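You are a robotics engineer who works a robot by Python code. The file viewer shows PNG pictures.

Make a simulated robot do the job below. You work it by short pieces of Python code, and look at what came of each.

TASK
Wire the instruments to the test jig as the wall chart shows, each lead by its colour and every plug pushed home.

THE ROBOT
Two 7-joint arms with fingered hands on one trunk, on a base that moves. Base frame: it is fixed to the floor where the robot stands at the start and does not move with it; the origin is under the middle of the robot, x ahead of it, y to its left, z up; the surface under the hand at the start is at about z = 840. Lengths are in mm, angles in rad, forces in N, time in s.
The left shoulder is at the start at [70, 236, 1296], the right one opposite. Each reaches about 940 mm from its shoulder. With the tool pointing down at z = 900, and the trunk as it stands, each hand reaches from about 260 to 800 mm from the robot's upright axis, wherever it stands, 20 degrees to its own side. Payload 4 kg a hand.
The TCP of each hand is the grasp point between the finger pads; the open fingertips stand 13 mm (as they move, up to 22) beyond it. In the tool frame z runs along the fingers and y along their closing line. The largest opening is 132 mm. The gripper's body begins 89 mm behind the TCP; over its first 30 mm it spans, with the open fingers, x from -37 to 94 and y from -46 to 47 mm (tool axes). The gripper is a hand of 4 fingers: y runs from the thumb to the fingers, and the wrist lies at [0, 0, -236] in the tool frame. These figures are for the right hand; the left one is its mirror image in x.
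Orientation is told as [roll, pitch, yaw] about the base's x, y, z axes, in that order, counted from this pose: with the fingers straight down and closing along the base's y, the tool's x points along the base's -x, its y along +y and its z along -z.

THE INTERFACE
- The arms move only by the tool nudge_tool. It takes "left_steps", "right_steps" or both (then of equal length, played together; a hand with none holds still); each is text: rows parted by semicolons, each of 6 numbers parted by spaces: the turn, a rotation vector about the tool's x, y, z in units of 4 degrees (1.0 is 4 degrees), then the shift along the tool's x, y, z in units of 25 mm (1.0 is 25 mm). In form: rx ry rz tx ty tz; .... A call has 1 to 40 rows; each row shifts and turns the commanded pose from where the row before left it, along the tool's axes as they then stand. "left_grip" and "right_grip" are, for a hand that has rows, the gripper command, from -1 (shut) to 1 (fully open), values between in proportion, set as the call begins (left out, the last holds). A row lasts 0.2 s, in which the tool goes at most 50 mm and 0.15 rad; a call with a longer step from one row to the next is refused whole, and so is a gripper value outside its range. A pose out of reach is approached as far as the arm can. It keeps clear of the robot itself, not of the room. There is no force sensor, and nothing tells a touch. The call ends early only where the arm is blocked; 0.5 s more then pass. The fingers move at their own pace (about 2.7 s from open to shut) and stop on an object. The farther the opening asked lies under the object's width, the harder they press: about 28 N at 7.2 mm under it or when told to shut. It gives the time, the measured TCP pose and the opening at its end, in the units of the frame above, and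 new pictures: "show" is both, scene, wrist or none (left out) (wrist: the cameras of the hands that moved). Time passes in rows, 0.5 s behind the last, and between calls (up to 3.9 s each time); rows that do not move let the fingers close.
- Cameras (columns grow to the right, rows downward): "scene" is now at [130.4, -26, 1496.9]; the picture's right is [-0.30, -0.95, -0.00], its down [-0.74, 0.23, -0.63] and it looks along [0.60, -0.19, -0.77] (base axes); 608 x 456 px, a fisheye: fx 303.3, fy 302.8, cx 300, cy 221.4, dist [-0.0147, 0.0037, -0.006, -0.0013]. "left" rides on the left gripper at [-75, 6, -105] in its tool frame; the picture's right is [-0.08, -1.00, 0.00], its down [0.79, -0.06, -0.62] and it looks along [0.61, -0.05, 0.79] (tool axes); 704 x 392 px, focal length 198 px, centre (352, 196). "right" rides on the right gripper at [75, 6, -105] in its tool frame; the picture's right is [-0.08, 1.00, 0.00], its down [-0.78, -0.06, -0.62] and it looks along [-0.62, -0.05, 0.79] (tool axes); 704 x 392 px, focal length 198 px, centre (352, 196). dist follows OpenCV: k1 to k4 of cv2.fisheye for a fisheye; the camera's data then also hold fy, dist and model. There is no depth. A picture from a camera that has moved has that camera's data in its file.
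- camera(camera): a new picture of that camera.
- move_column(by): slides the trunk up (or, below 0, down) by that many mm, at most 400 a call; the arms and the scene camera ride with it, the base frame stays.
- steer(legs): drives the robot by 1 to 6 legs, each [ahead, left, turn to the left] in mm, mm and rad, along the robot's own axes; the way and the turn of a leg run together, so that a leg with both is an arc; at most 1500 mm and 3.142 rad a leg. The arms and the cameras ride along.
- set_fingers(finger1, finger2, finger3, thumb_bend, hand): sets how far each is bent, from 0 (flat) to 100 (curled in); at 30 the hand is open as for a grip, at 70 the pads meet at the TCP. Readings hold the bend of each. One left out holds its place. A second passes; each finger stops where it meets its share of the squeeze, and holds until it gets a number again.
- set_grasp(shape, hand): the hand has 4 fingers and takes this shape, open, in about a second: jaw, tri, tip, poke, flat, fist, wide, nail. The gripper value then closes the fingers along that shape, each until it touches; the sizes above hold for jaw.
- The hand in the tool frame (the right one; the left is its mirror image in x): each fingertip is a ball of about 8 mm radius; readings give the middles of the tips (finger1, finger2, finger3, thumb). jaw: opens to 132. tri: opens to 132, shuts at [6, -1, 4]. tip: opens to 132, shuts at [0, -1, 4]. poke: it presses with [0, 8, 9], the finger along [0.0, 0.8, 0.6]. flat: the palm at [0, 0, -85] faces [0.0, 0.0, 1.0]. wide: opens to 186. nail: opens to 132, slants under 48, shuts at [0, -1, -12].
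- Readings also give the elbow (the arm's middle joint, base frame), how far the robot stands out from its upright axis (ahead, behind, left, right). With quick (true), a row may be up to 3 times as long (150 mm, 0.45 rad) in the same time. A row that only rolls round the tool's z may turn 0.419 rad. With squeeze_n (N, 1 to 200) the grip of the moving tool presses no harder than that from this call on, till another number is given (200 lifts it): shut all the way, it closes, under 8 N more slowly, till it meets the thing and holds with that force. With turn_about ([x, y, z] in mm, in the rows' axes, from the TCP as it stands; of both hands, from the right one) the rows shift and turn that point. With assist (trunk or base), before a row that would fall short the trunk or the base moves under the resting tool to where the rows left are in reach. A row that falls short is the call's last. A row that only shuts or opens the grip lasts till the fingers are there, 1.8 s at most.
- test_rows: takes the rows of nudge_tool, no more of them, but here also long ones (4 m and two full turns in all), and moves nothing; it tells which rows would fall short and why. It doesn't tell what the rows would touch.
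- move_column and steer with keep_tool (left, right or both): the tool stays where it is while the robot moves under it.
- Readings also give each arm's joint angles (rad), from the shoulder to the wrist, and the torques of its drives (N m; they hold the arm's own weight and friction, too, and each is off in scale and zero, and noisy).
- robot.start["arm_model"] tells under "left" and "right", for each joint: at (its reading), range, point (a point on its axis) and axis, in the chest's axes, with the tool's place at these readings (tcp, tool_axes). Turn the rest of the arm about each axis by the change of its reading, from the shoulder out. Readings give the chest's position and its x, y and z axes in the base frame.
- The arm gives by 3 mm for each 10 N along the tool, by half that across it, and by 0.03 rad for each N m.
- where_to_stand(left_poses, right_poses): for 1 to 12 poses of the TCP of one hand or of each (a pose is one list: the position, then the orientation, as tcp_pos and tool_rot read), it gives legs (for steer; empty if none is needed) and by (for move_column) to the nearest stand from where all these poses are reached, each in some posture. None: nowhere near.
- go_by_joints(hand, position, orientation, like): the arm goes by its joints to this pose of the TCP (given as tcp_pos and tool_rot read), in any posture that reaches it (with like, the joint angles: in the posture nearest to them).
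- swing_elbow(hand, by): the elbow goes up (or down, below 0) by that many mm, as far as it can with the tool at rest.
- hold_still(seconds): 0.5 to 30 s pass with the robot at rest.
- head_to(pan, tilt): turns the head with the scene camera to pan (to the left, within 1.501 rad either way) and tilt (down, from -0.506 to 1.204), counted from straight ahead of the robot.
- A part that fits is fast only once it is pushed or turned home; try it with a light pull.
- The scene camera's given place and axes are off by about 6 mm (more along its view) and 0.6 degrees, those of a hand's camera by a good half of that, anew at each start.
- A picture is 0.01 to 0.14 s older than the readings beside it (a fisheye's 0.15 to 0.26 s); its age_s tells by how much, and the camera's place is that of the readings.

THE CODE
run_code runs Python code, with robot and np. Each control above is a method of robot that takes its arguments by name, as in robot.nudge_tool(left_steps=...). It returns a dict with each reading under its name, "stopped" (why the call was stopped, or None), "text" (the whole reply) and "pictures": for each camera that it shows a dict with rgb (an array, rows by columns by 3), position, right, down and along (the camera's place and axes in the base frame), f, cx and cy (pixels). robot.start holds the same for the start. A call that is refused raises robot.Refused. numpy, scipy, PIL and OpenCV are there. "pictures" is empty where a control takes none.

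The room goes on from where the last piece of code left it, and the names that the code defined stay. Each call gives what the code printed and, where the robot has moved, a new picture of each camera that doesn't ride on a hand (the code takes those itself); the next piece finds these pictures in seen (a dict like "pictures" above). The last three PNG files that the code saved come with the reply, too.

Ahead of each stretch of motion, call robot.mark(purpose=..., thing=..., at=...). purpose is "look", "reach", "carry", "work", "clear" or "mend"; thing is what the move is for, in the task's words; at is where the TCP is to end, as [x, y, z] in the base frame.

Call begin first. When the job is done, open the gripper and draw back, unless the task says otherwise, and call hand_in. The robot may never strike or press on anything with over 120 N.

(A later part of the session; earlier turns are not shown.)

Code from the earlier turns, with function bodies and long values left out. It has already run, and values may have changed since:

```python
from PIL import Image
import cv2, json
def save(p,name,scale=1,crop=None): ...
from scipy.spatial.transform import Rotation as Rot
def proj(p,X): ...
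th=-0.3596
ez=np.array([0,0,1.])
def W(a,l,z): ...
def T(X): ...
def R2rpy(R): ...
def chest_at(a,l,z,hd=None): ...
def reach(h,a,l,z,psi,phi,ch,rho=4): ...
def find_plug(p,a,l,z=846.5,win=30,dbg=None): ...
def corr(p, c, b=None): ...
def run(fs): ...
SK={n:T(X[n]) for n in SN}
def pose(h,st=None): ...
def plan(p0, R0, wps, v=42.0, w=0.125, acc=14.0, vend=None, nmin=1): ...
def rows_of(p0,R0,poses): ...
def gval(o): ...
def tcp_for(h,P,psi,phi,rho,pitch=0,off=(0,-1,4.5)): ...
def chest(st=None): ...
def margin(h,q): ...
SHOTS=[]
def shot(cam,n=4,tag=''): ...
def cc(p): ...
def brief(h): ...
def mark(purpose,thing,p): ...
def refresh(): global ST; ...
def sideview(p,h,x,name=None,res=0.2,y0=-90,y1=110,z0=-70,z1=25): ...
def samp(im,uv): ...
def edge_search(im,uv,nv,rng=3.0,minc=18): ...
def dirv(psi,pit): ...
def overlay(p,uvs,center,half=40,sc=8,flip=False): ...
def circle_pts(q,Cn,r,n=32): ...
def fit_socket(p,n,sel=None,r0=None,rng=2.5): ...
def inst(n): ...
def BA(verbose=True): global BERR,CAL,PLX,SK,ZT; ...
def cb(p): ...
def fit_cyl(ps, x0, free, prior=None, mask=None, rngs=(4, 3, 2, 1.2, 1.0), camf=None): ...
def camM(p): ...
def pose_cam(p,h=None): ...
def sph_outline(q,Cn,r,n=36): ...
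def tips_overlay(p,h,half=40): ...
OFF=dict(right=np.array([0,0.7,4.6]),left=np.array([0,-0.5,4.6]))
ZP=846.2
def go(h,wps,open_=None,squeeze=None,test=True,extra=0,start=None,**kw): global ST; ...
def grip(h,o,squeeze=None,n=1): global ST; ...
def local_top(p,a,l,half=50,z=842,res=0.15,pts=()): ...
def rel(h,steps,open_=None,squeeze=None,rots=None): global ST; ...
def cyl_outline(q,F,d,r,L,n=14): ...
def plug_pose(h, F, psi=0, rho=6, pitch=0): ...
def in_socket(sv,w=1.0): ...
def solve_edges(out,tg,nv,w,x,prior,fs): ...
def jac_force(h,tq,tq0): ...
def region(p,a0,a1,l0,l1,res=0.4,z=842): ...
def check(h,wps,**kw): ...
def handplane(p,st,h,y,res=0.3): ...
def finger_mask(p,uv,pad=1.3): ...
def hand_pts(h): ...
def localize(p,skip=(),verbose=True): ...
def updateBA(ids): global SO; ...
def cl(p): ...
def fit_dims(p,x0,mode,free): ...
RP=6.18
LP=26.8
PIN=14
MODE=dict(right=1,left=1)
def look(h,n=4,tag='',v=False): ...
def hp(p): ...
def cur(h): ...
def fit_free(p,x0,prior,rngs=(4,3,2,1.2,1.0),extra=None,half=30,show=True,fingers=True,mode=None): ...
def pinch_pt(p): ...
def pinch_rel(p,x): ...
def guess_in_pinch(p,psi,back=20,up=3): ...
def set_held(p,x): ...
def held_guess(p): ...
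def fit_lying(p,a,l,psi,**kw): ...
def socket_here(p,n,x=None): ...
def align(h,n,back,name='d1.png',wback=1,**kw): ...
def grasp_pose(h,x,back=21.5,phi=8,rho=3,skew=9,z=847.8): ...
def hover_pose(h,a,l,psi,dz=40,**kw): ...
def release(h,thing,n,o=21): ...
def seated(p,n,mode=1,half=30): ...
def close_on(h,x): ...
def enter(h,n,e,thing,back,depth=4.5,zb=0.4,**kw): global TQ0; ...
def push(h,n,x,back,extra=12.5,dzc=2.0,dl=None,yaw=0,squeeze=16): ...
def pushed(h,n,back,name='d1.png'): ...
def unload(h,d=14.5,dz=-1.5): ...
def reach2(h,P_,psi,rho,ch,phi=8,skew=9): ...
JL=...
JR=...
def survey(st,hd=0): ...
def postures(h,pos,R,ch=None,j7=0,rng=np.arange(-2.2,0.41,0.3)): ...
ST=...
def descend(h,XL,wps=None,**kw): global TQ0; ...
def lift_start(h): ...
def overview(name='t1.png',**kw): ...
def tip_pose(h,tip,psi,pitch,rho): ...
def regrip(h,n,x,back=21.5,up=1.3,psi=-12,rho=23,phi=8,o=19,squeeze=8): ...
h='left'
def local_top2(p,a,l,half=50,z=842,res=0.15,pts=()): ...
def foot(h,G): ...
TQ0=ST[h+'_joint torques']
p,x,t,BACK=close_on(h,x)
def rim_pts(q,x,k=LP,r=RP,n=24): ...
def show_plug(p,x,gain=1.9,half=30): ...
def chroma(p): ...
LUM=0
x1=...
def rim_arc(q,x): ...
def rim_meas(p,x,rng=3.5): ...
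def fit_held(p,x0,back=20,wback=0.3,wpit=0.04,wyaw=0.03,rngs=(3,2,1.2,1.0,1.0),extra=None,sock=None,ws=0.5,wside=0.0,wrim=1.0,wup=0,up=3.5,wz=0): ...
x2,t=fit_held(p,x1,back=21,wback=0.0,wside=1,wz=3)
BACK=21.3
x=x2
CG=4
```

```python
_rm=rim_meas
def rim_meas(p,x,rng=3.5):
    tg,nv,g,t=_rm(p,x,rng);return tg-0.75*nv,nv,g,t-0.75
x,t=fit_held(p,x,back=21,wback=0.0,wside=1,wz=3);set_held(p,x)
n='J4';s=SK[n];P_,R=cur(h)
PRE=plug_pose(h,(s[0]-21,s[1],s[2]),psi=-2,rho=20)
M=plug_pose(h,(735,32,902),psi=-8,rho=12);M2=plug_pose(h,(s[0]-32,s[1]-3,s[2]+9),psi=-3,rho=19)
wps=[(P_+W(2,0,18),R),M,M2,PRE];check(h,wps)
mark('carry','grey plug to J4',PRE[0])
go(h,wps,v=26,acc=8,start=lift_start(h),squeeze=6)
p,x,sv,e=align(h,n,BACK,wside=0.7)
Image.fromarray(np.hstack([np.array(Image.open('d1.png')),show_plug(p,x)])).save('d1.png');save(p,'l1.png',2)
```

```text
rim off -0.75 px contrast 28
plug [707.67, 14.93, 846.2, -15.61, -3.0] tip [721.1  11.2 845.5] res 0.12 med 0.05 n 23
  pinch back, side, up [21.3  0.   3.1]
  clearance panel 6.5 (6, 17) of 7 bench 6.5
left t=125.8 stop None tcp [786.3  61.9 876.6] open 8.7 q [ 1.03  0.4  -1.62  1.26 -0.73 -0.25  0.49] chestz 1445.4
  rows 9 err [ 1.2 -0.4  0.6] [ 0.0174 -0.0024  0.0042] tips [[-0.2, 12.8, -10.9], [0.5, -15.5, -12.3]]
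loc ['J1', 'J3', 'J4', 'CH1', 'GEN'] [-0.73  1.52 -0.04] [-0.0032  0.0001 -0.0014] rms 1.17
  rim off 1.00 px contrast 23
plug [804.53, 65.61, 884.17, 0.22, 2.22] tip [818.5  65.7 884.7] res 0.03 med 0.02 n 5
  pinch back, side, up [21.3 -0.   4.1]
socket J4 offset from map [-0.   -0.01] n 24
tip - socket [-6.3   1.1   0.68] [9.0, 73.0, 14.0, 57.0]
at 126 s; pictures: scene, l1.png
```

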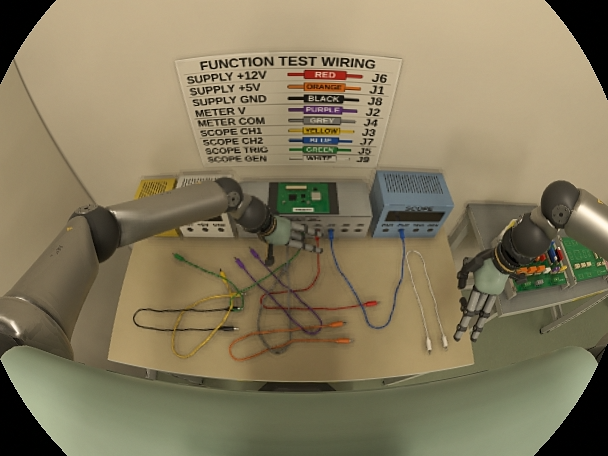

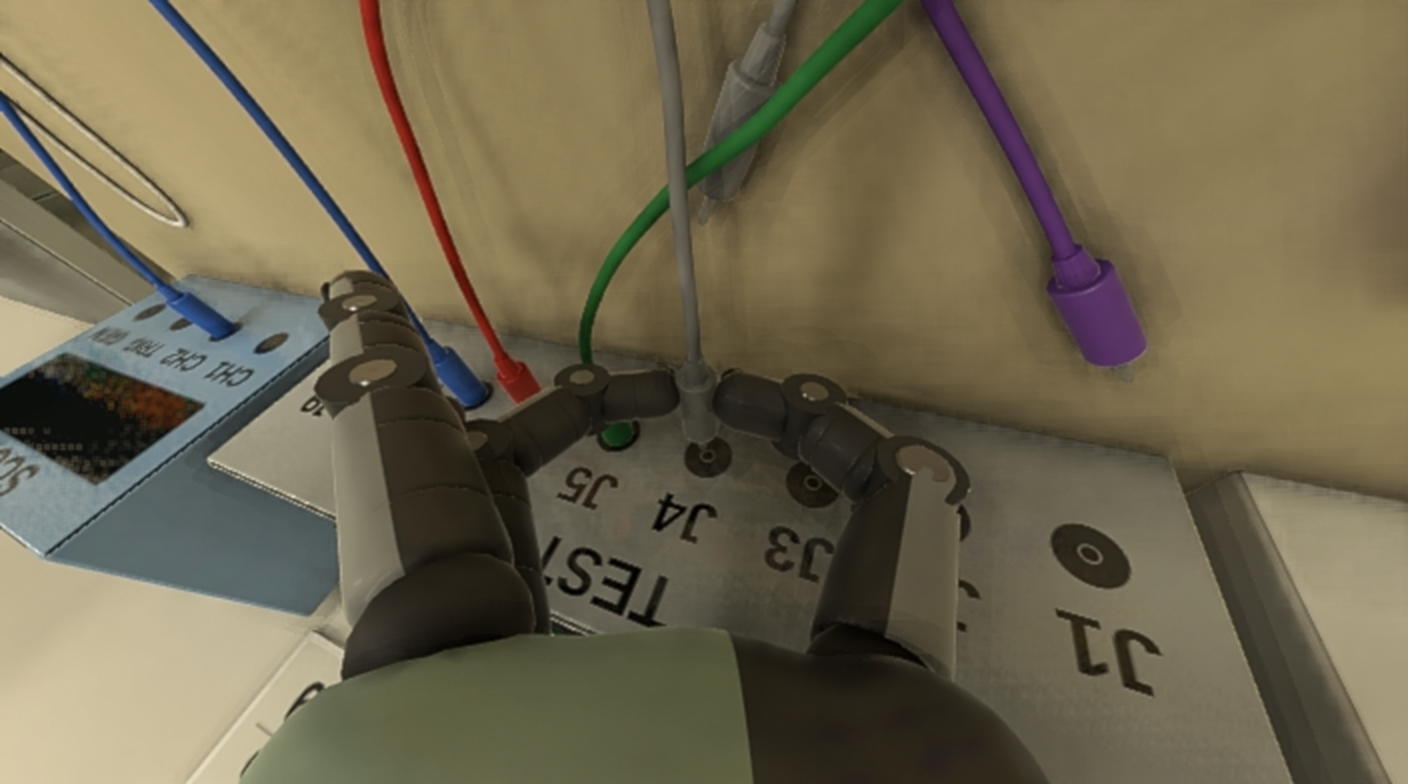

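```python
LUM=0.5
x3,t=fit_held(p,x,back=21.3,wback=1,wside=0.7)
e=T(W(*x3[:3])+PIN*dirv(x3[3],x3[4]))-sv;print(e)
Image.fromarray(np.hstack([t,show_plug(p,x3,2.4)])).save('d2.png')
```

```text
rim off -0.25 px contrast 24
plug [804.5, 64.76, 885.24, -2.07, 4.8] tip [818.4  64.3 886.4] res 0.52 med 0.19 n 40
  pinch back, side, up [21.2 -0.1  4. ]
[-6.37721798 -0.30507398  2.38386749]
at 126 s; pictures: d2.png
```

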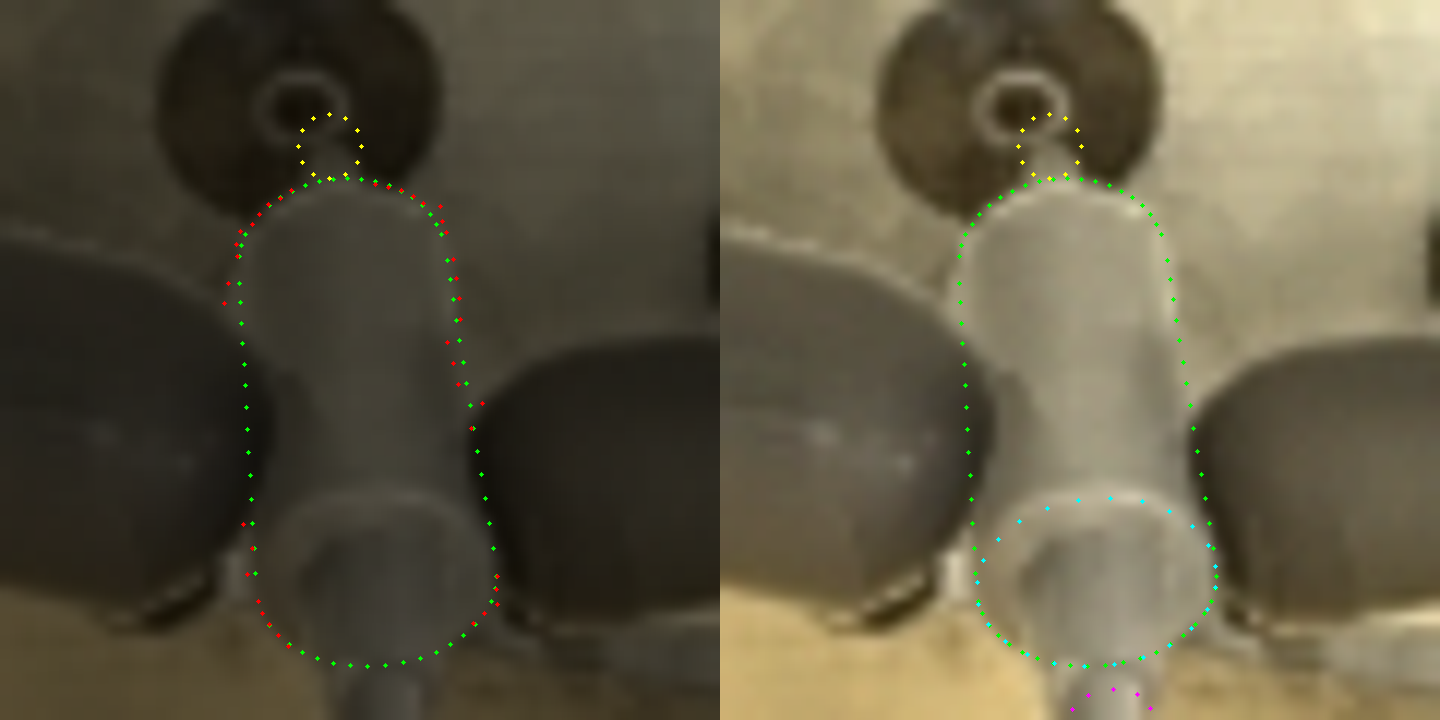

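```python
x=(x+x3)/2;x[1]=x3[1];x[3]=x3[3];set_held(p,x)
p,x,sv,e=enter(h,n,np.array([-6.3,-0.2,1.5]),'grey plug into J4',BACK,wside=0.7,wrim=0,wup=0.5,up=3.7,name='d0.png')
Image.fromarray(np.hstack([show_plug(p,x,2.4),overlay(dict(p,rgb=np.clip(p['rgb']*2.6,0,255).astype(np.uint8)),[],proj(cl(p),W(*x[:3])-8*dirv(x[3],x[4])),30,12,True)])).save('d2.png')
```

```text
left t=127.0 stop None tcp [796.   61.4 875.9] open 8.8 q [ 1.04  0.38 -1.61  1.22 -0.73 -0.23  0.48] chestz 1445.4
  asked [10.8  0.2 -1.1] moved [ 9.  -1.8 -0.2] turned [ 0.24 -0.03  0.  ] tips [[-0.2, 12.8, -10.9], [0.5, -15.5, -12.3]] tq [19.37, -0.2, 10.03, 2.62, 1.76, -0.04, -0.13]
  force [ 3.3 -0.8 -0.7]
loc ['J1', 'J4', 'CH1', 'GEN'] [ 0.24  2.17 -0.46] [-0.0034 -0.      0.0001] rms 0.60
plug [813.71, 65.5, 884.75, -0.38, 5.05] tip [827.7  65.4 886. ] res 0.57 med 0.35 n 39
  pinch back, side, up [21.1 -0.   4.1]
socket J4 offset from map [-0.09 -0.03] n 21
tip - socket [2.84 0.94 1.98] [9.0, 73.0, 14.0, 57.0]
at 127 s; pictures: scene, d0.png, d2.png
```

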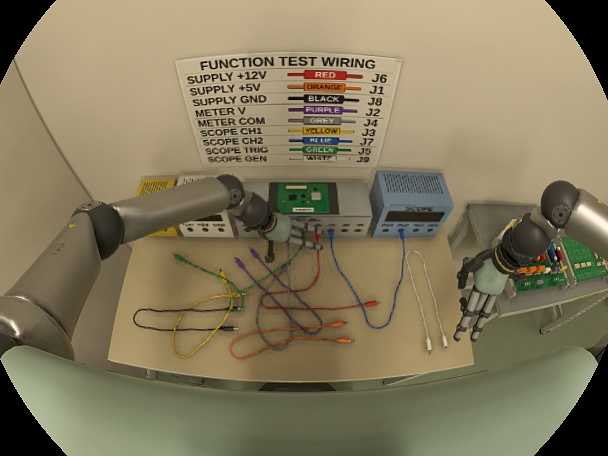

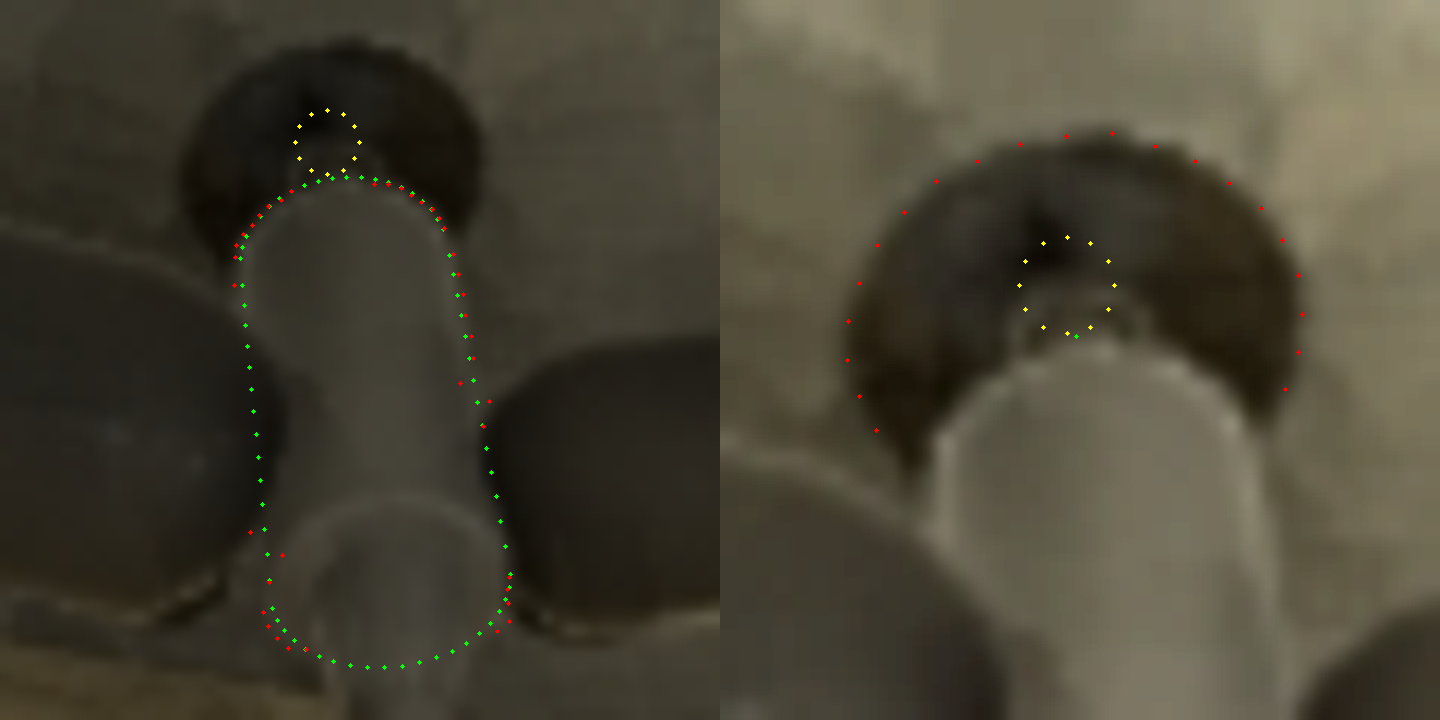

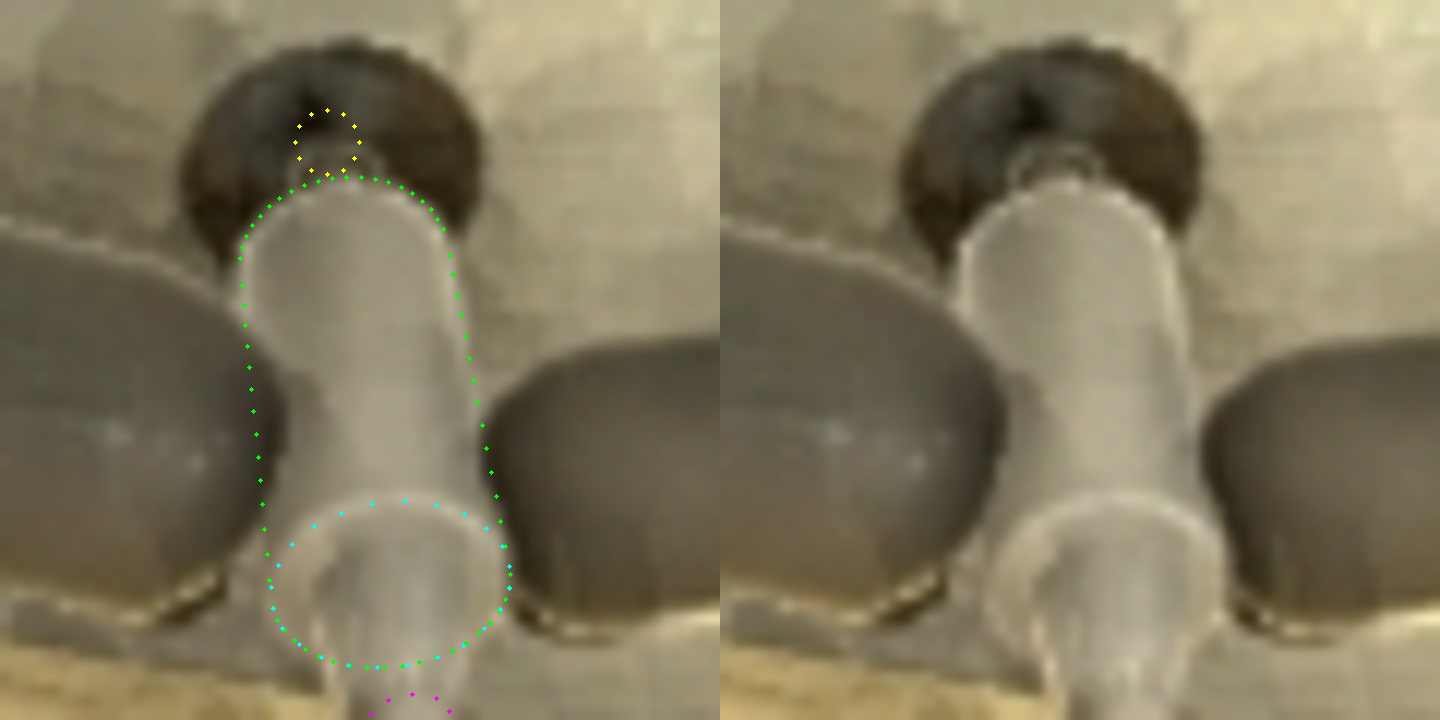

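```python
def top_of(l): return 954 if -185<l<228 else (1009 if l<=-185 else (990 if l<420 else 980))
def clear_at(h,P_,R):
    out=[]
    for i,(c,r) in enumerate(hand_pts(h)):
        if r==0: continue
        a,l,z=T(P_+R@c);tp=top_of(l)
        out.append(((824.7-a if z<tp else np.hypot(max(824.7-a,0),z-tp))-r,i))
    return sorted(out)
def push_rot(h,n,x,slip=2.0,need=1.0):
    P_,R=cur(h);gap=SK[n][0]-x[0];c=P_+R@np.array([0,-1,-12.]);sg=-1 if h=='left' else 1;best=None
    for le in np.arange(0,9,1.):
        for ya in np.arange(0,8,1.):
            Q=Rot.from_rotvec(W(0,-np.radians(le),sg*np.radians(ya))).as_matrix()
            cl_=clear_at(h,c+W(gap+slip,0,0)+Q@(P_-c),Q@R);cost=le+1.5*ya+10*max(0,need-cl_[0][0])
            if best is None or cost<best[0]:best=(cost,le,sg*ya,cl_[:3])
    print('  lean',best[1],'yaw',best[2],'clear',[(round(a,1),i) for a,i in best[3]]);return best[1],best[2]
def push(h,n,x,back,extra=12.5,dzc=2.0,dl=None,yaw=None,lean=None,squeeze=16,**kw):
    gap=SK[n][0]-x[0];tot=gap+extra;le,ya=push_rot(h,n,x);le=le if lean is None else lean;ya=ya if yaw is None else yaw
    dz=dzc+22*np.sin(np.radians(x[4]))*0.8;dl=22*np.sin(np.radians(x[3]))*0.7 if dl is None else dl
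    k=int(np.ceil((tot-1)/3.6));ca=0.2*le
    rel(h,[(1+ca/3,dl/2,dz*0.25)]+[((tot-1)/k+(ca/3 if i<2 else 0),dl/2/k,dz*0.75/k) for i in range(k)],squeeze=squeeze,rots=[(0,-le/3,ya/3)]*3+[(0,0,0)]*(k-2))
    f=jac_force(h,ST[h+'_joint torques'],TQ0);print('  force',f[0],'torque',f[3])
    return pushed(h,n,back,**kw)
def pushed(h,n,back,name='d1.png',**kw):
    p=look(h,v=True);g=held_guess(p);sv,c,tg=socket_here(p,n,g)
    x,t=fit_held(p,[min(g[0],sv[0]),sv[1],sv[2],0,2],back=back-1.5,wback=0.05,sock=sv,ws=1.5,**dict(dict(wrim=0),**kw))
    print('GAP %.1f'%(sv[0]-x[0]),ST[h+'_bend']);set_held(p,x)
    t2=overlay(p,[],proj(cl(p),W(*sv)),20,18,True);t2=np.clip(t2.astype(float)*2.0,0,255).astype(np.uint8)
    Image.fromarray(np.hstack([t,t2])).save(name);return p,x
x,t=fit_held(p,x,back=21.2,wback=0.5,sock=sv,ws=1.0,wside=0.7,wrim=0);set_held(p,x)
p,x=push(h,n,x,BACK,wside=0.3)
```

```text
plug [813.65, 65.21, 884.4, -2.8, -1.0] tip [827.6  64.5 884.2] res 0.55 med 0.24 n 33
  pinch back, side, up [21.4 -0.1  2.1]
  lean 0.0 yaw -0.0 clear [(np.float64(3.0), 13), (np.float64(3.4), 14), (np.float64(6.0), 2)]
left t=129.1 stop None tcp [808.8  60.8 874. ] open 8.8 q [ 1.05  0.33 -1.61  1.11 -0.74 -0.17  0.44] chestz 1442.9
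  asked [23.7 -0.8  1.7] moved [14.8 -3.1 -0.5] turned [-0.1   0.48 -0.23] tips [[-0.4, 11.6, -12.3], [0.4, -13.1, -14.1]] tq [29.83, 2.32, 14.91, -1.05, 6.21, -2.1, -0.17]
  force [19.2 -1.   1.5] torque [ 0.06  0.03 -0.34]
loc ['J1', 'J2', 'J9', 'CH1', 'TRIG', 'GEN'] [-0.66  1.94 -0.54] [-0.0031  0.0004  0.0005] rms 1.43
socket J4 offset from map [-0.39 -0.06] n 11
plug [825.2, 64.12, 884.03, 0.0, -1.42] tip [839.2  64.1 883.7] res 0.53 med 0.27 n 26
  pinch back, side, up [19.1 -0.6  3.2]
GAP -0.4 [22.0, 74.0, 27.0, 91.0]
at 129 s; pictures: scene, d1.png
```

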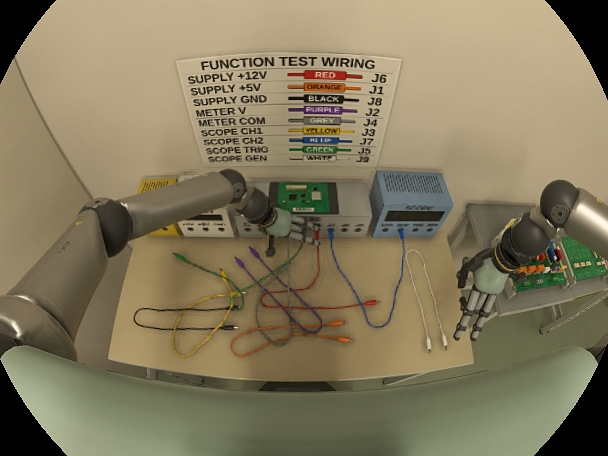

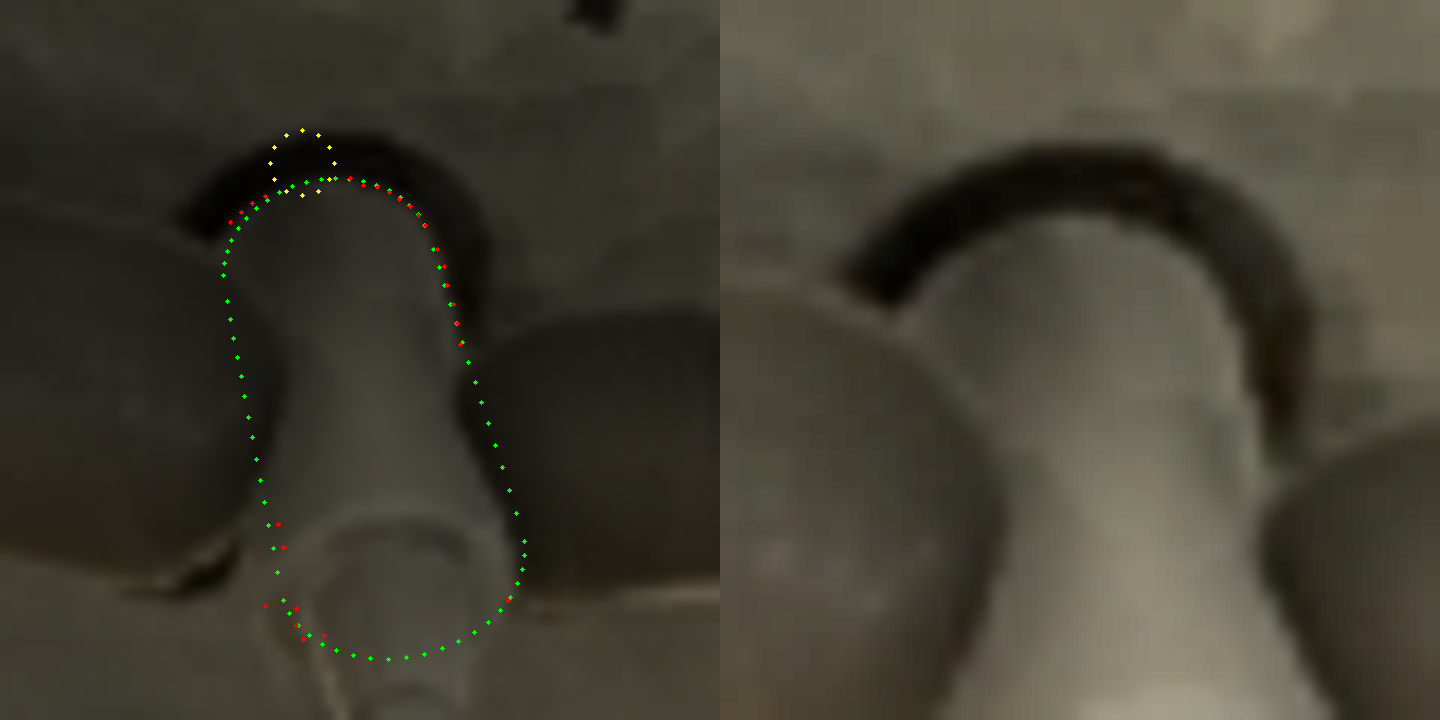

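```python
unload(h,d=13,dz=-1)
p,x=pushed(h,n,20,wside=0.3)
if SK[n][0]-x[0]<1.0:
    release(h,'grey plug in J4',n,o=21)
ps=overview()
print(JL); print(JR)
```

```text
left t=130.5 stop None tcp [806.5  60.2 876.4] open 7.9 q [ 1.04  0.36 -1.6   1.16 -0.73 -0.2   0.45] chestz 1444.6
  asked [-13.   0.  -1.] moved [-0.  -2.1  1.4] turned [ 0.06 -0.38  0.4 ] tips [[-0.4, 11.6, -12.3], [-0.8, -13.1, -13.2]] tq [17.22, 0.53, 8.44, 3.8, 0.22, 0.37, -0.11]
  force [-3.3  2.2  2.3]
loc ['J1', 'J9', 'CH1'] [-1.48  3.09 -0.21] [-0.004   0.0003 -0.0009] rms 0.91
socket J4 offset from map [-0.16  0.06] n 11
plug [825.81, 64.41, 884.2, 0.66, 1.86] tip [839.8  64.6 884.6] res 0.48 med 0.30 n 30
  pinch back, side, up [21.1 -0.3  5.2]
GAP -1.0 [24.0, 73.0, 27.0, 90.0]
left t=132.9 stop None tcp [806.1  61.4 875.5] open 22.1 q [ 1.04  0.36 -1.6   1.16 -0.73 -0.2   0.45] chestz 1444.6
  asked [0. 0. 0.] moved [ 0.9 -1.4 -0.1] turned [ 0.25 -0.01  0.03] tips [[-0.2, 19.7, -11.1], [-0.5, -21.1, -12.9]] tq [19.17, -0.49, 9.09, 3.19, 0.89, 0.24, -0.09]
[('gr1', (738, 473, 849), 0, 3), ('gr2', (730, 418, 849), 0, 3), ('ye1', (675, 290, 849), -72, 3), ('bk1', (587, 237, 849), -80, 3), ('or2', (503, -66, 849), -78, 3), ('rd2', (608, -155, 849), -85, 3), ('V', (808, 509, 888), 0, 18), ('COM', (808, 459, 888), 0, 4), ('P12', (808, 369, 888), 0, 18), ('J1', (808, 188, 888), 0, 20), ('J5', (808, 23, 888), 0, 20), ('CH1', (808, -227, 888), 0, 18), ('TRIG', (808, -328, 888), 0, -5)]
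[('bk1', (587, 237, 849), -80, 3), ('bk2', (535, 232, 849), -86, 3), ('wh1', (483, -317, 849), -176, 3), ('wh2', (487, -370, 849), -177, 3), ('J8', (808, -100, 888), 0, 20), ('J9', (808, -141, 888), 0, 20), ('GEN', (808, -378, 888), 0, 18)]
at 133 s; pictures: scene, d1.png, t1.png
```

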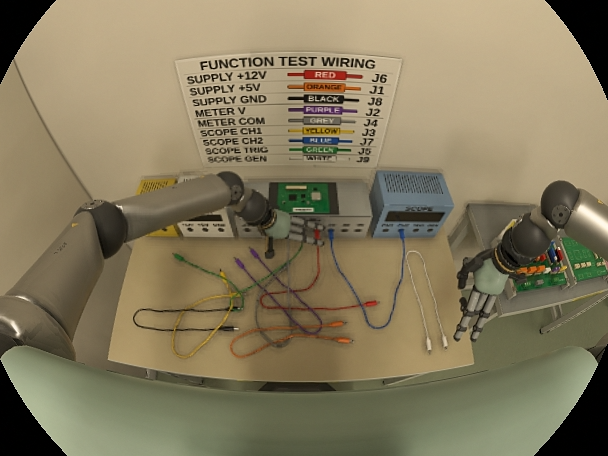

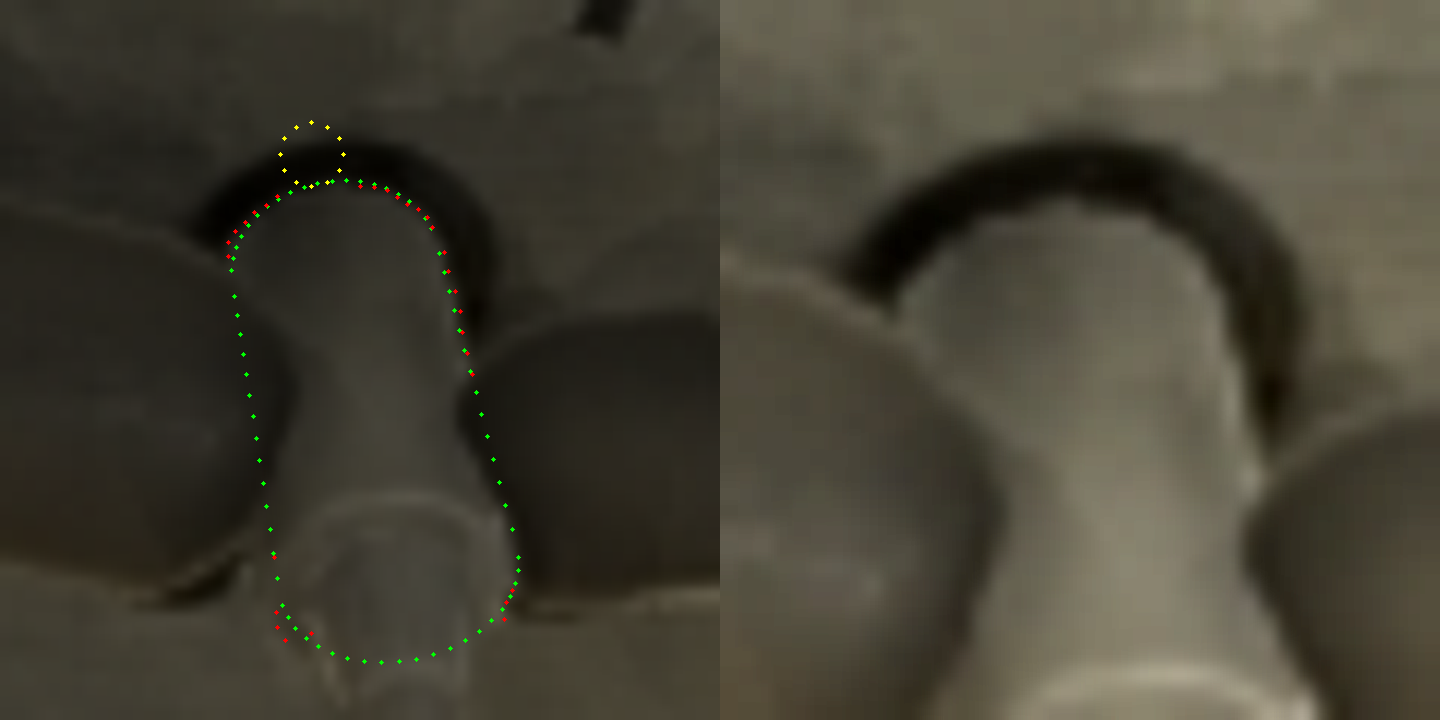

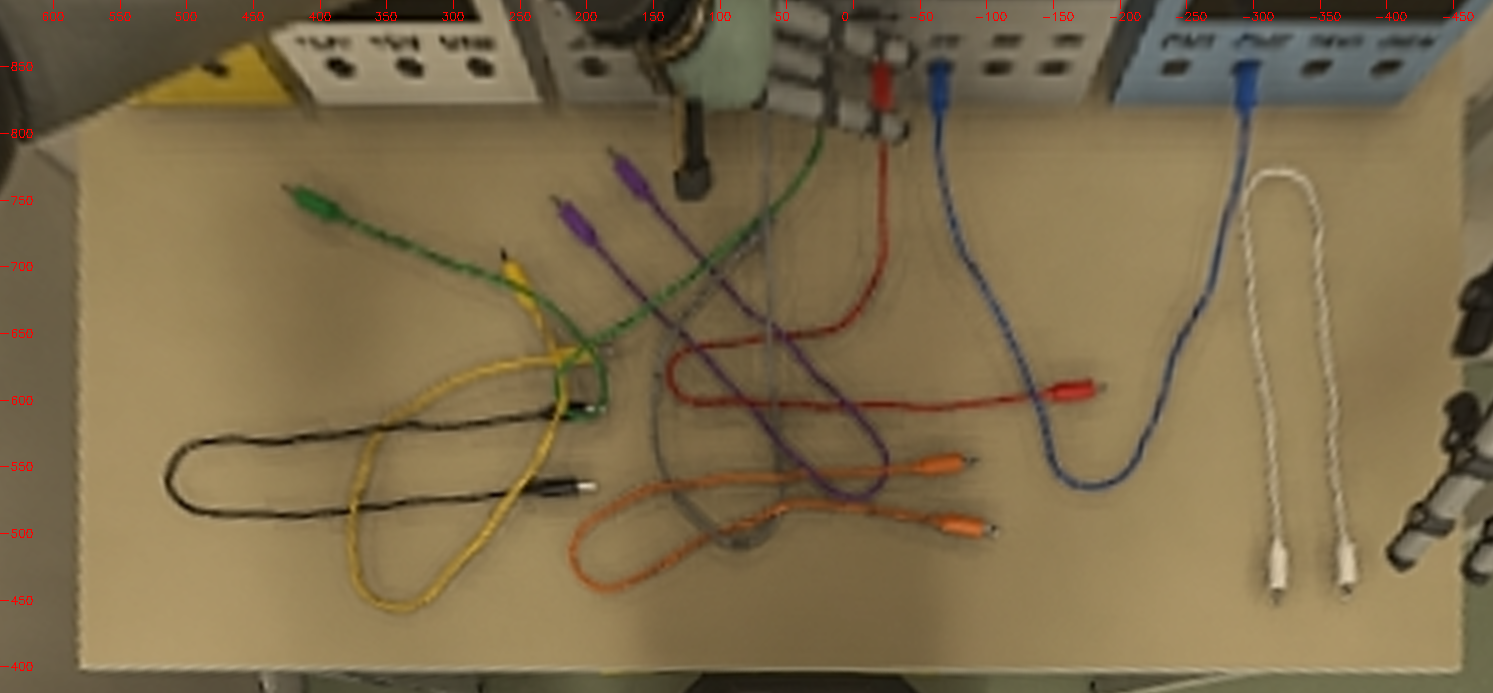

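```python
def reach3(h,P_,psi,rho,ch,phi=12,skew=10): return reach2(h,P_,psi,rho,ch,phi,skew)
JL2=[('gr2',(744,398,849),62,4),('ye1',(680,253,849),15,4),('J3',(808,106,888),0,20),('CH1',(808,-227,888),0,18),('TRIG',(808,-328,888),0,-5)]
JR2=[('wh1',(483,-317,849),-176,4),('wh2',(487,-370,849),-177,4),('J8',(808,-100,888),0,20),('J9',(808,-141,888),0,20),('GEN',(808,-378,888),0,18),('bk2',(535,232,849),-86,4)]
def survey2(st,hd=0,JL=JL2,JR=JR2):
    ch=chest_at(*st,th+np.radians(hd));print(st,hd)
    for h_,J in(('left',JL),('right',JR)):
        out=[]
        for n_,P_,psi,rho in J:
            b=reach3(h_,P_,psi,rho,ch);out.append(n_+(':ok(%.2f)'%b[0][3] if b[1]<0.3 else ':FAIL%.0f'%b[1]))
        print(' ',h_,' '.join(out))
print(np.round(T(chest()[0]),1), ST.get('stands_out'), [k for k in ST])
for st,hd in [((207,-220,1400),0),((240,-220,1400),0),((240,-180,1380),0),((240,-120,1380),-15),((240,-60,1380),-25),((240,-150,1400),-15)]:
    survey2(st,hd)
```

```text
[ 205.5   37.9 1444.6] None ['stopped', 'text', 'time_s', 'left_tcp_pos', 'left_tool_rot', 'left_opening', 'left_shape', 'left_bend', 'left_fingertips', 'left_joint angles', 'left_joint torques', 'left_elbow', 'right_tcp_pos', 'right_tool_rot', 'right_opening', 'right_shape', 'right_bend', 'right_fingertips', 'right_joint angles', 'right_joint torques', 'right_elbow', "left joints allow a turn about the tool's z of", 'trunk travel left (down, up)', 'robot x, y, heading', 'stands out', 'chest position', 'chest axes', 'head pan, tilt', 'pictures']
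(207, -220, 1400) 0
  left gr2:ok(0.77) ye1:ok(1.48) J3:ok(1.03) CH1:ok(1.09) TRIG:ok(0.56)
  right wh1:ok(1.94) wh2:ok(1.99) J8:ok(0.80) J9:ok(0.93) GEN:ok(1.22) bk2:FAIL19
(240, -220, 1400) 0
  left gr2:ok(0.96) ye1:ok(1.59) J3:ok(1.23) CH1:ok(1.26) TRIG:ok(0.73)
  right wh1:ok(2.00) wh2:ok(2.06) J8:ok(1.02) J9:ok(1.13) GEN:ok(1.38) bk2:FAIL19
(240, -180, 1380) 0
  left gr2:ok(1.16) ye1:ok(1.71) J3:ok(1.34) CH1:ok(1.23) TRIG:ok(0.84)
  right wh1:ok(2.12) wh2:ok(2.15) J8:ok(1.17) J9:ok(1.25) GEN:ok(1.42) bk2:FAIL16
(240, -120, 1380) -15
  left gr2:ok(1.55) ye1:ok(1.95) J3:ok(1.66) CH1:ok(1.41) TRIG:ok(0.63)
  right wh1:FAIL1 wh2:ok(2.04) J8:ok(0.91) J9:ok(1.01) GEN:ok(1.04) bk2:FAIL15
(240, -60, 1380) -25
  left gr2:ok(1.74) ye1:ok(2.07) J3:ok(1.82) CH1:ok(1.45) TRIG:ok(0.57)
  right wh1:FAIL1 wh2:ok(1.93) J8:ok(0.72) J9:ok(0.76) GEN:ok(0.53) bk2:FAIL12
(240, -150, 1400) -15
  left gr2:ok(1.42) ye1:ok(1.85) J3:ok(1.58) CH1:ok(1.42) TRIG:ok(0.79)
  right wh1:ok(1.94) wh2:ok(1.96) J8:ok(0.78) J9:ok(0.88) GEN:ok(1.02) bk2:FAIL17
at 133 s; pictures: none, as the robot has not moved
```

```python
print(ST['stands out'],ST['robot x, y, heading'],ST['trunk travel left (down, up)'])
sc=[s for s in SHOTS if s['cam']=='scene']
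print([(s['id'],np.round(T(s['position'])).tolist(),np.round(T(s['along']),2).tolist()) for s in sc][:12])
s0=robot.start['pictures']['scene']
Image.fromarray(s0['rgb']).resize((1368,1026),Image.LANCZOS).save('s0.png')
Image.fromarray(ps['rgb']).resize((1368,1026),Image.LANCZOS).save('s1.png')
```

```text
[624.0, 288.0, 398.0, 654.0] [203.4, -33.6, -0.358] [-923.0, 17.0]
[(13, [333.0, 39.0, 1640.0], [0.58, 0.0, -0.81]), (18, [331.0, 38.0, 1640.0], [0.58, 0.0, -0.81]), (39, [335.0, 40.0, 1641.0], [0.58, 0.0, -0.82]), (48, [332.0, 38.0, 1643.0], [0.58, 0.0, -0.81]), (54, [333.0, 39.0, 1640.0], [0.58, 0.0, -0.81]), (56, [333.0, 38.0, 1639.0], [0.58, 0.0, -0.81]), (65, [326.0, 39.0, 1639.0], [0.58, 0.0, -0.81]), (68, [333.0, 38.0, 1639.0], [0.58, 0.0, -0.81]), (69, [333.0, 38.0, 1639.0], [0.58, 0.0, -0.81]), (78, [333.0, 38.0, 1640.0], [0.58, 0.0, -0.81])]
at 133 s; pictures: s0.png, s1.png
```

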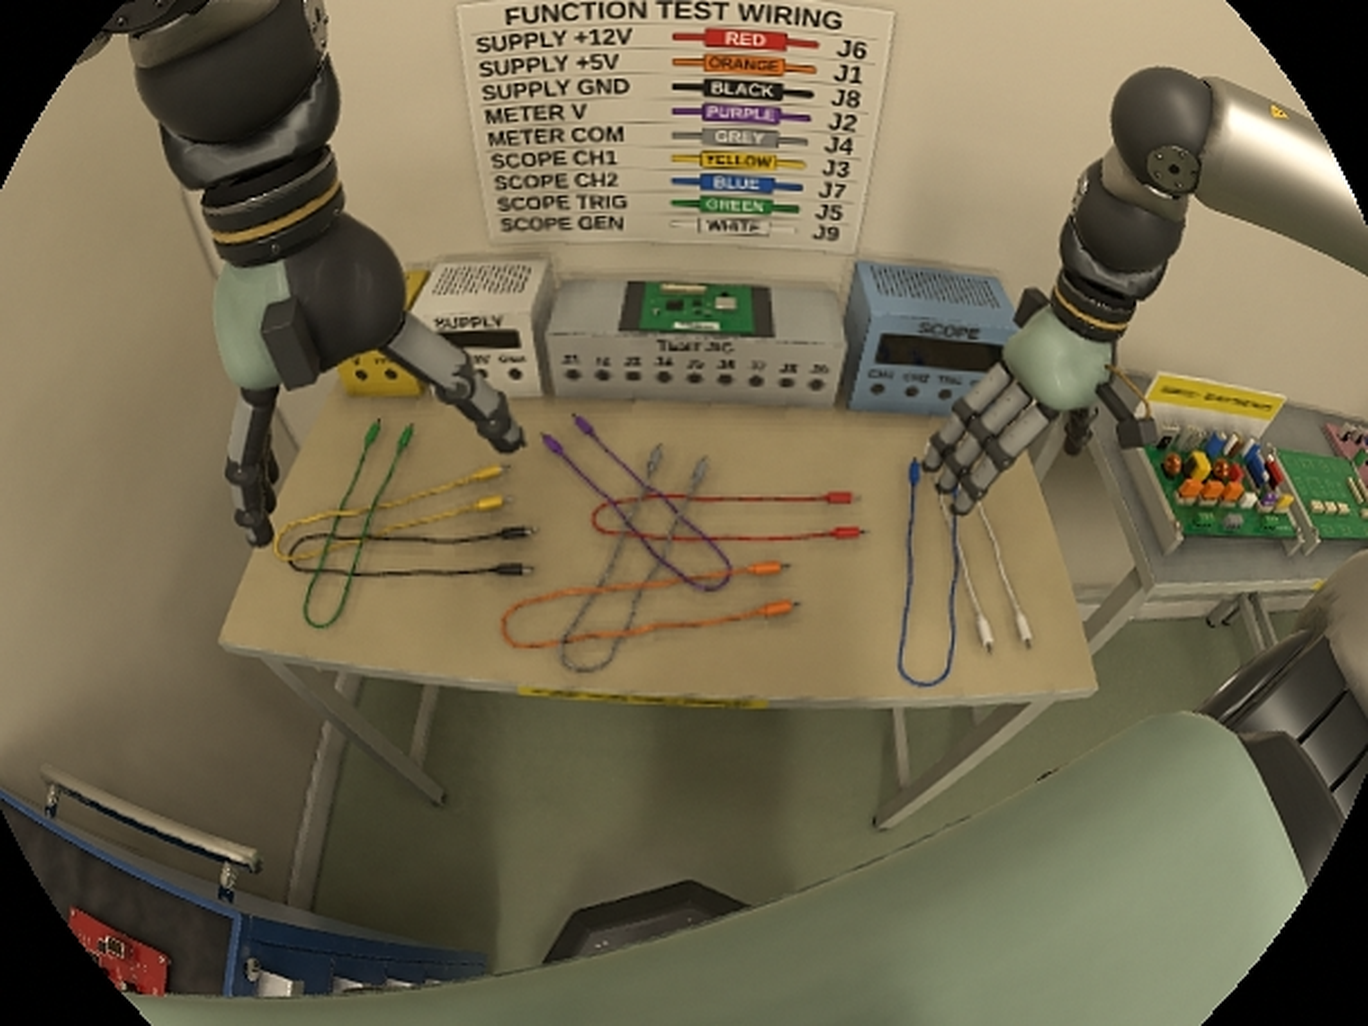

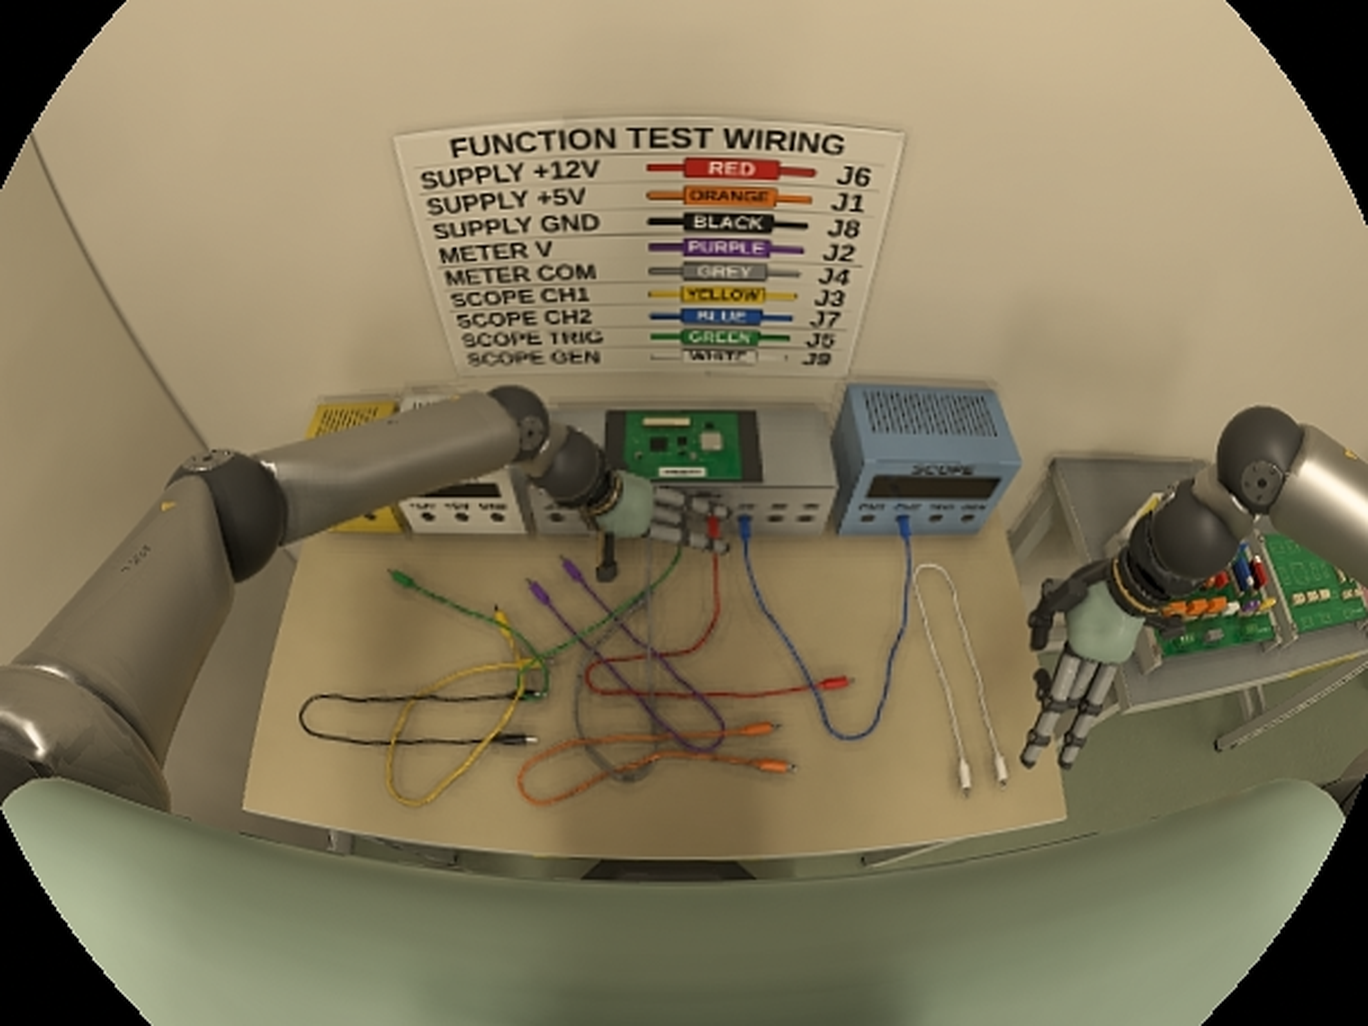

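```python
def ray_fish(p,u,v):
    K=np.array([[303.3,0,300],[0,302.8,221.4],[0,0,1]]);D=np.array([-0.0147,0.0037,-0.006,-0.0013])
    xy=cv2.fisheye.undistortPoints(np.array([[[u,v]]],float),K,D)[0,0]
    return np.array(p['along'])+xy[0]*np.array(p['right'])+xy[1]*np.array(p['down'])
def hit(p,u,v,z,sc=2.25):
    r=ray_fish(p,(u+.5)/sc-.5,(v+.5)/sc-.5);o=np.array(p['position']);return np.round(T(o+r*(z-o[2])/r[2]))
for nm,(u,v,z) in dict(rleg=(876,824,0),rleg2=(886,830,0),lleg=(445,800,0),lleg2=(440,806,0),rlegtop=(1025,707,810),rlegtop2=(1056,703,810),cornerR=(1097,688,840)).items(): print(nm,hit(s0,u,v,z))
for z in (100,200,300): print('base',z,hit(s0,690,881,z),hit(s0,577,908,z),hit(s0,745,905,z),'|',hit(ps,597,860,z),hit(ps,730,862,z))
print('rleg now',hit(ps,866,864,0),'sideleg',hit(ps,1218,748,0))
print(robot.start['stands out'])
```

```text
rleg [ 446. -406.    0.]
rleg2 [ 431. -428.    0.]
lleg [445. 562.   0.]
lleg2 [429. 571.   0.]
rlegtop [ 402. -369.  810.]
rlegtop2 [ 404. -413.  810.]
cornerR [ 407. -458.  840.]
base 100 [304.   3. 100.] [230. 220. 100.] [ 256. -107.  100.] | [462. 212. 100.] [460. -77. 100.]
base 200 [291.   4. 200.] [223. 206. 200.] [247. -97. 200.] | [453. 201. 200.] [451. -70. 200.]
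base 300 [279.   6. 300.] [216. 192. 300.] [238. -88. 300.] | [445. 189. 300.] [443. -62. 300.]
rleg now [ 442. -408.    0.] sideleg [  577. -1599.     0.]
[507.0, 288.0, 400.0, 624.0]
at 133 s; pictures: none, as the robot has not moved
```

```python
def pose6(h,P_,psi,rho,phi=12,skew=10):
    pos,R=tcp_for(h,P_,psi+(skew if h=='right' else -skew),phi,rho,off=OFF[h]);return [*map(float,pos),*map(float,R2rpy(R))]
r=robot.where_to_stand(left_poses=[pose6('left',*j[1:]) for j in JL2]+[pose6('left',(820,-328,888),0,-5)])
print(r['text'])
r=robot.where_to_stand(left_poses=[pose6('left',*j[1:]) for j in JL2]+[pose6('left',(820,-328,888),0,-5)],right_poses=[pose6('right',*j[1:]) for j in JR2[1:5]])
print(r['text'])
JL3=JL2[:-1]+[('TRIG',(818,-328,888),0,-5)]
for st,hd in [((207,-165,1370),0),((207,-165,1340),0),((215,-150,1370),-12),((215,-150,1340),-12),((207,-170,1360),-8)]:
    print('leg dist',round(np.hypot(420-st[0],-400-st[1])));survey2(st,hd,JL3,JR2[:5])
```

```text
legs: [[150.0, -150.0, 0.0], [0.0, 0.0, -0.262]]
by: -100.0
legs: [[150.0, -150.0, 0.0], [0.0, 0.0, -0.262]]
by: -100.0
leg dist 317
(207, -165, 1370) 0
  left gr2:ok(1.09) ye1:ok(1.66) J3:ok(1.21) CH1:ok(1.05) TRIG:FAIL2
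  right wh1:FAIL1 wh2:FAIL1 J8:ok(1.06) J9:ok(1.14) GEN:ok(1.27)
leg dist 317
(207, -165, 1340) 0
  left gr2:ok(1.16) ye1:ok(1.72) J3:ok(1.27) CH1:ok(1.12) TRIG:FAIL2
  right wh1:FAIL3 wh2:FAIL3 J8:ok(1.12) J9:ok(1.20) GEN:ok(1.33)
leg dist 323
(215, -150, 1370) -12
  left gr2:ok(1.34) ye1:ok(1.84) J3:ok(1.50) CH1:ok(1.33) TRIG:ok(0.54)
  right wh1:FAIL2 wh2:FAIL1 J8:ok(0.80) J9:ok(0.91) GEN:ok(1.01)
leg dist 323
(215, -150, 1340) -12
  left gr2:ok(1.39) ye1:ok(1.91) J3:ok(1.56) CH1:ok(1.39) TRIG:ok(0.60)
  right wh1:FAIL3 wh2:FAIL3 J8:ok(0.91) J9:ok(0.98) GEN:ok(1.08)
leg dist 313
(207, -170, 1360) -8
  left gr2:ok(1.21) ye1:ok(1.77) J3:ok(1.39) CH1:ok(1.27) TRIG:ok(0.52)
  right wh1:FAIL2 wh2:FAIL2 J8:ok(0.83) J9:ok(0.94) GEN:ok(1.10)
at 133 s; pictures: scene
```

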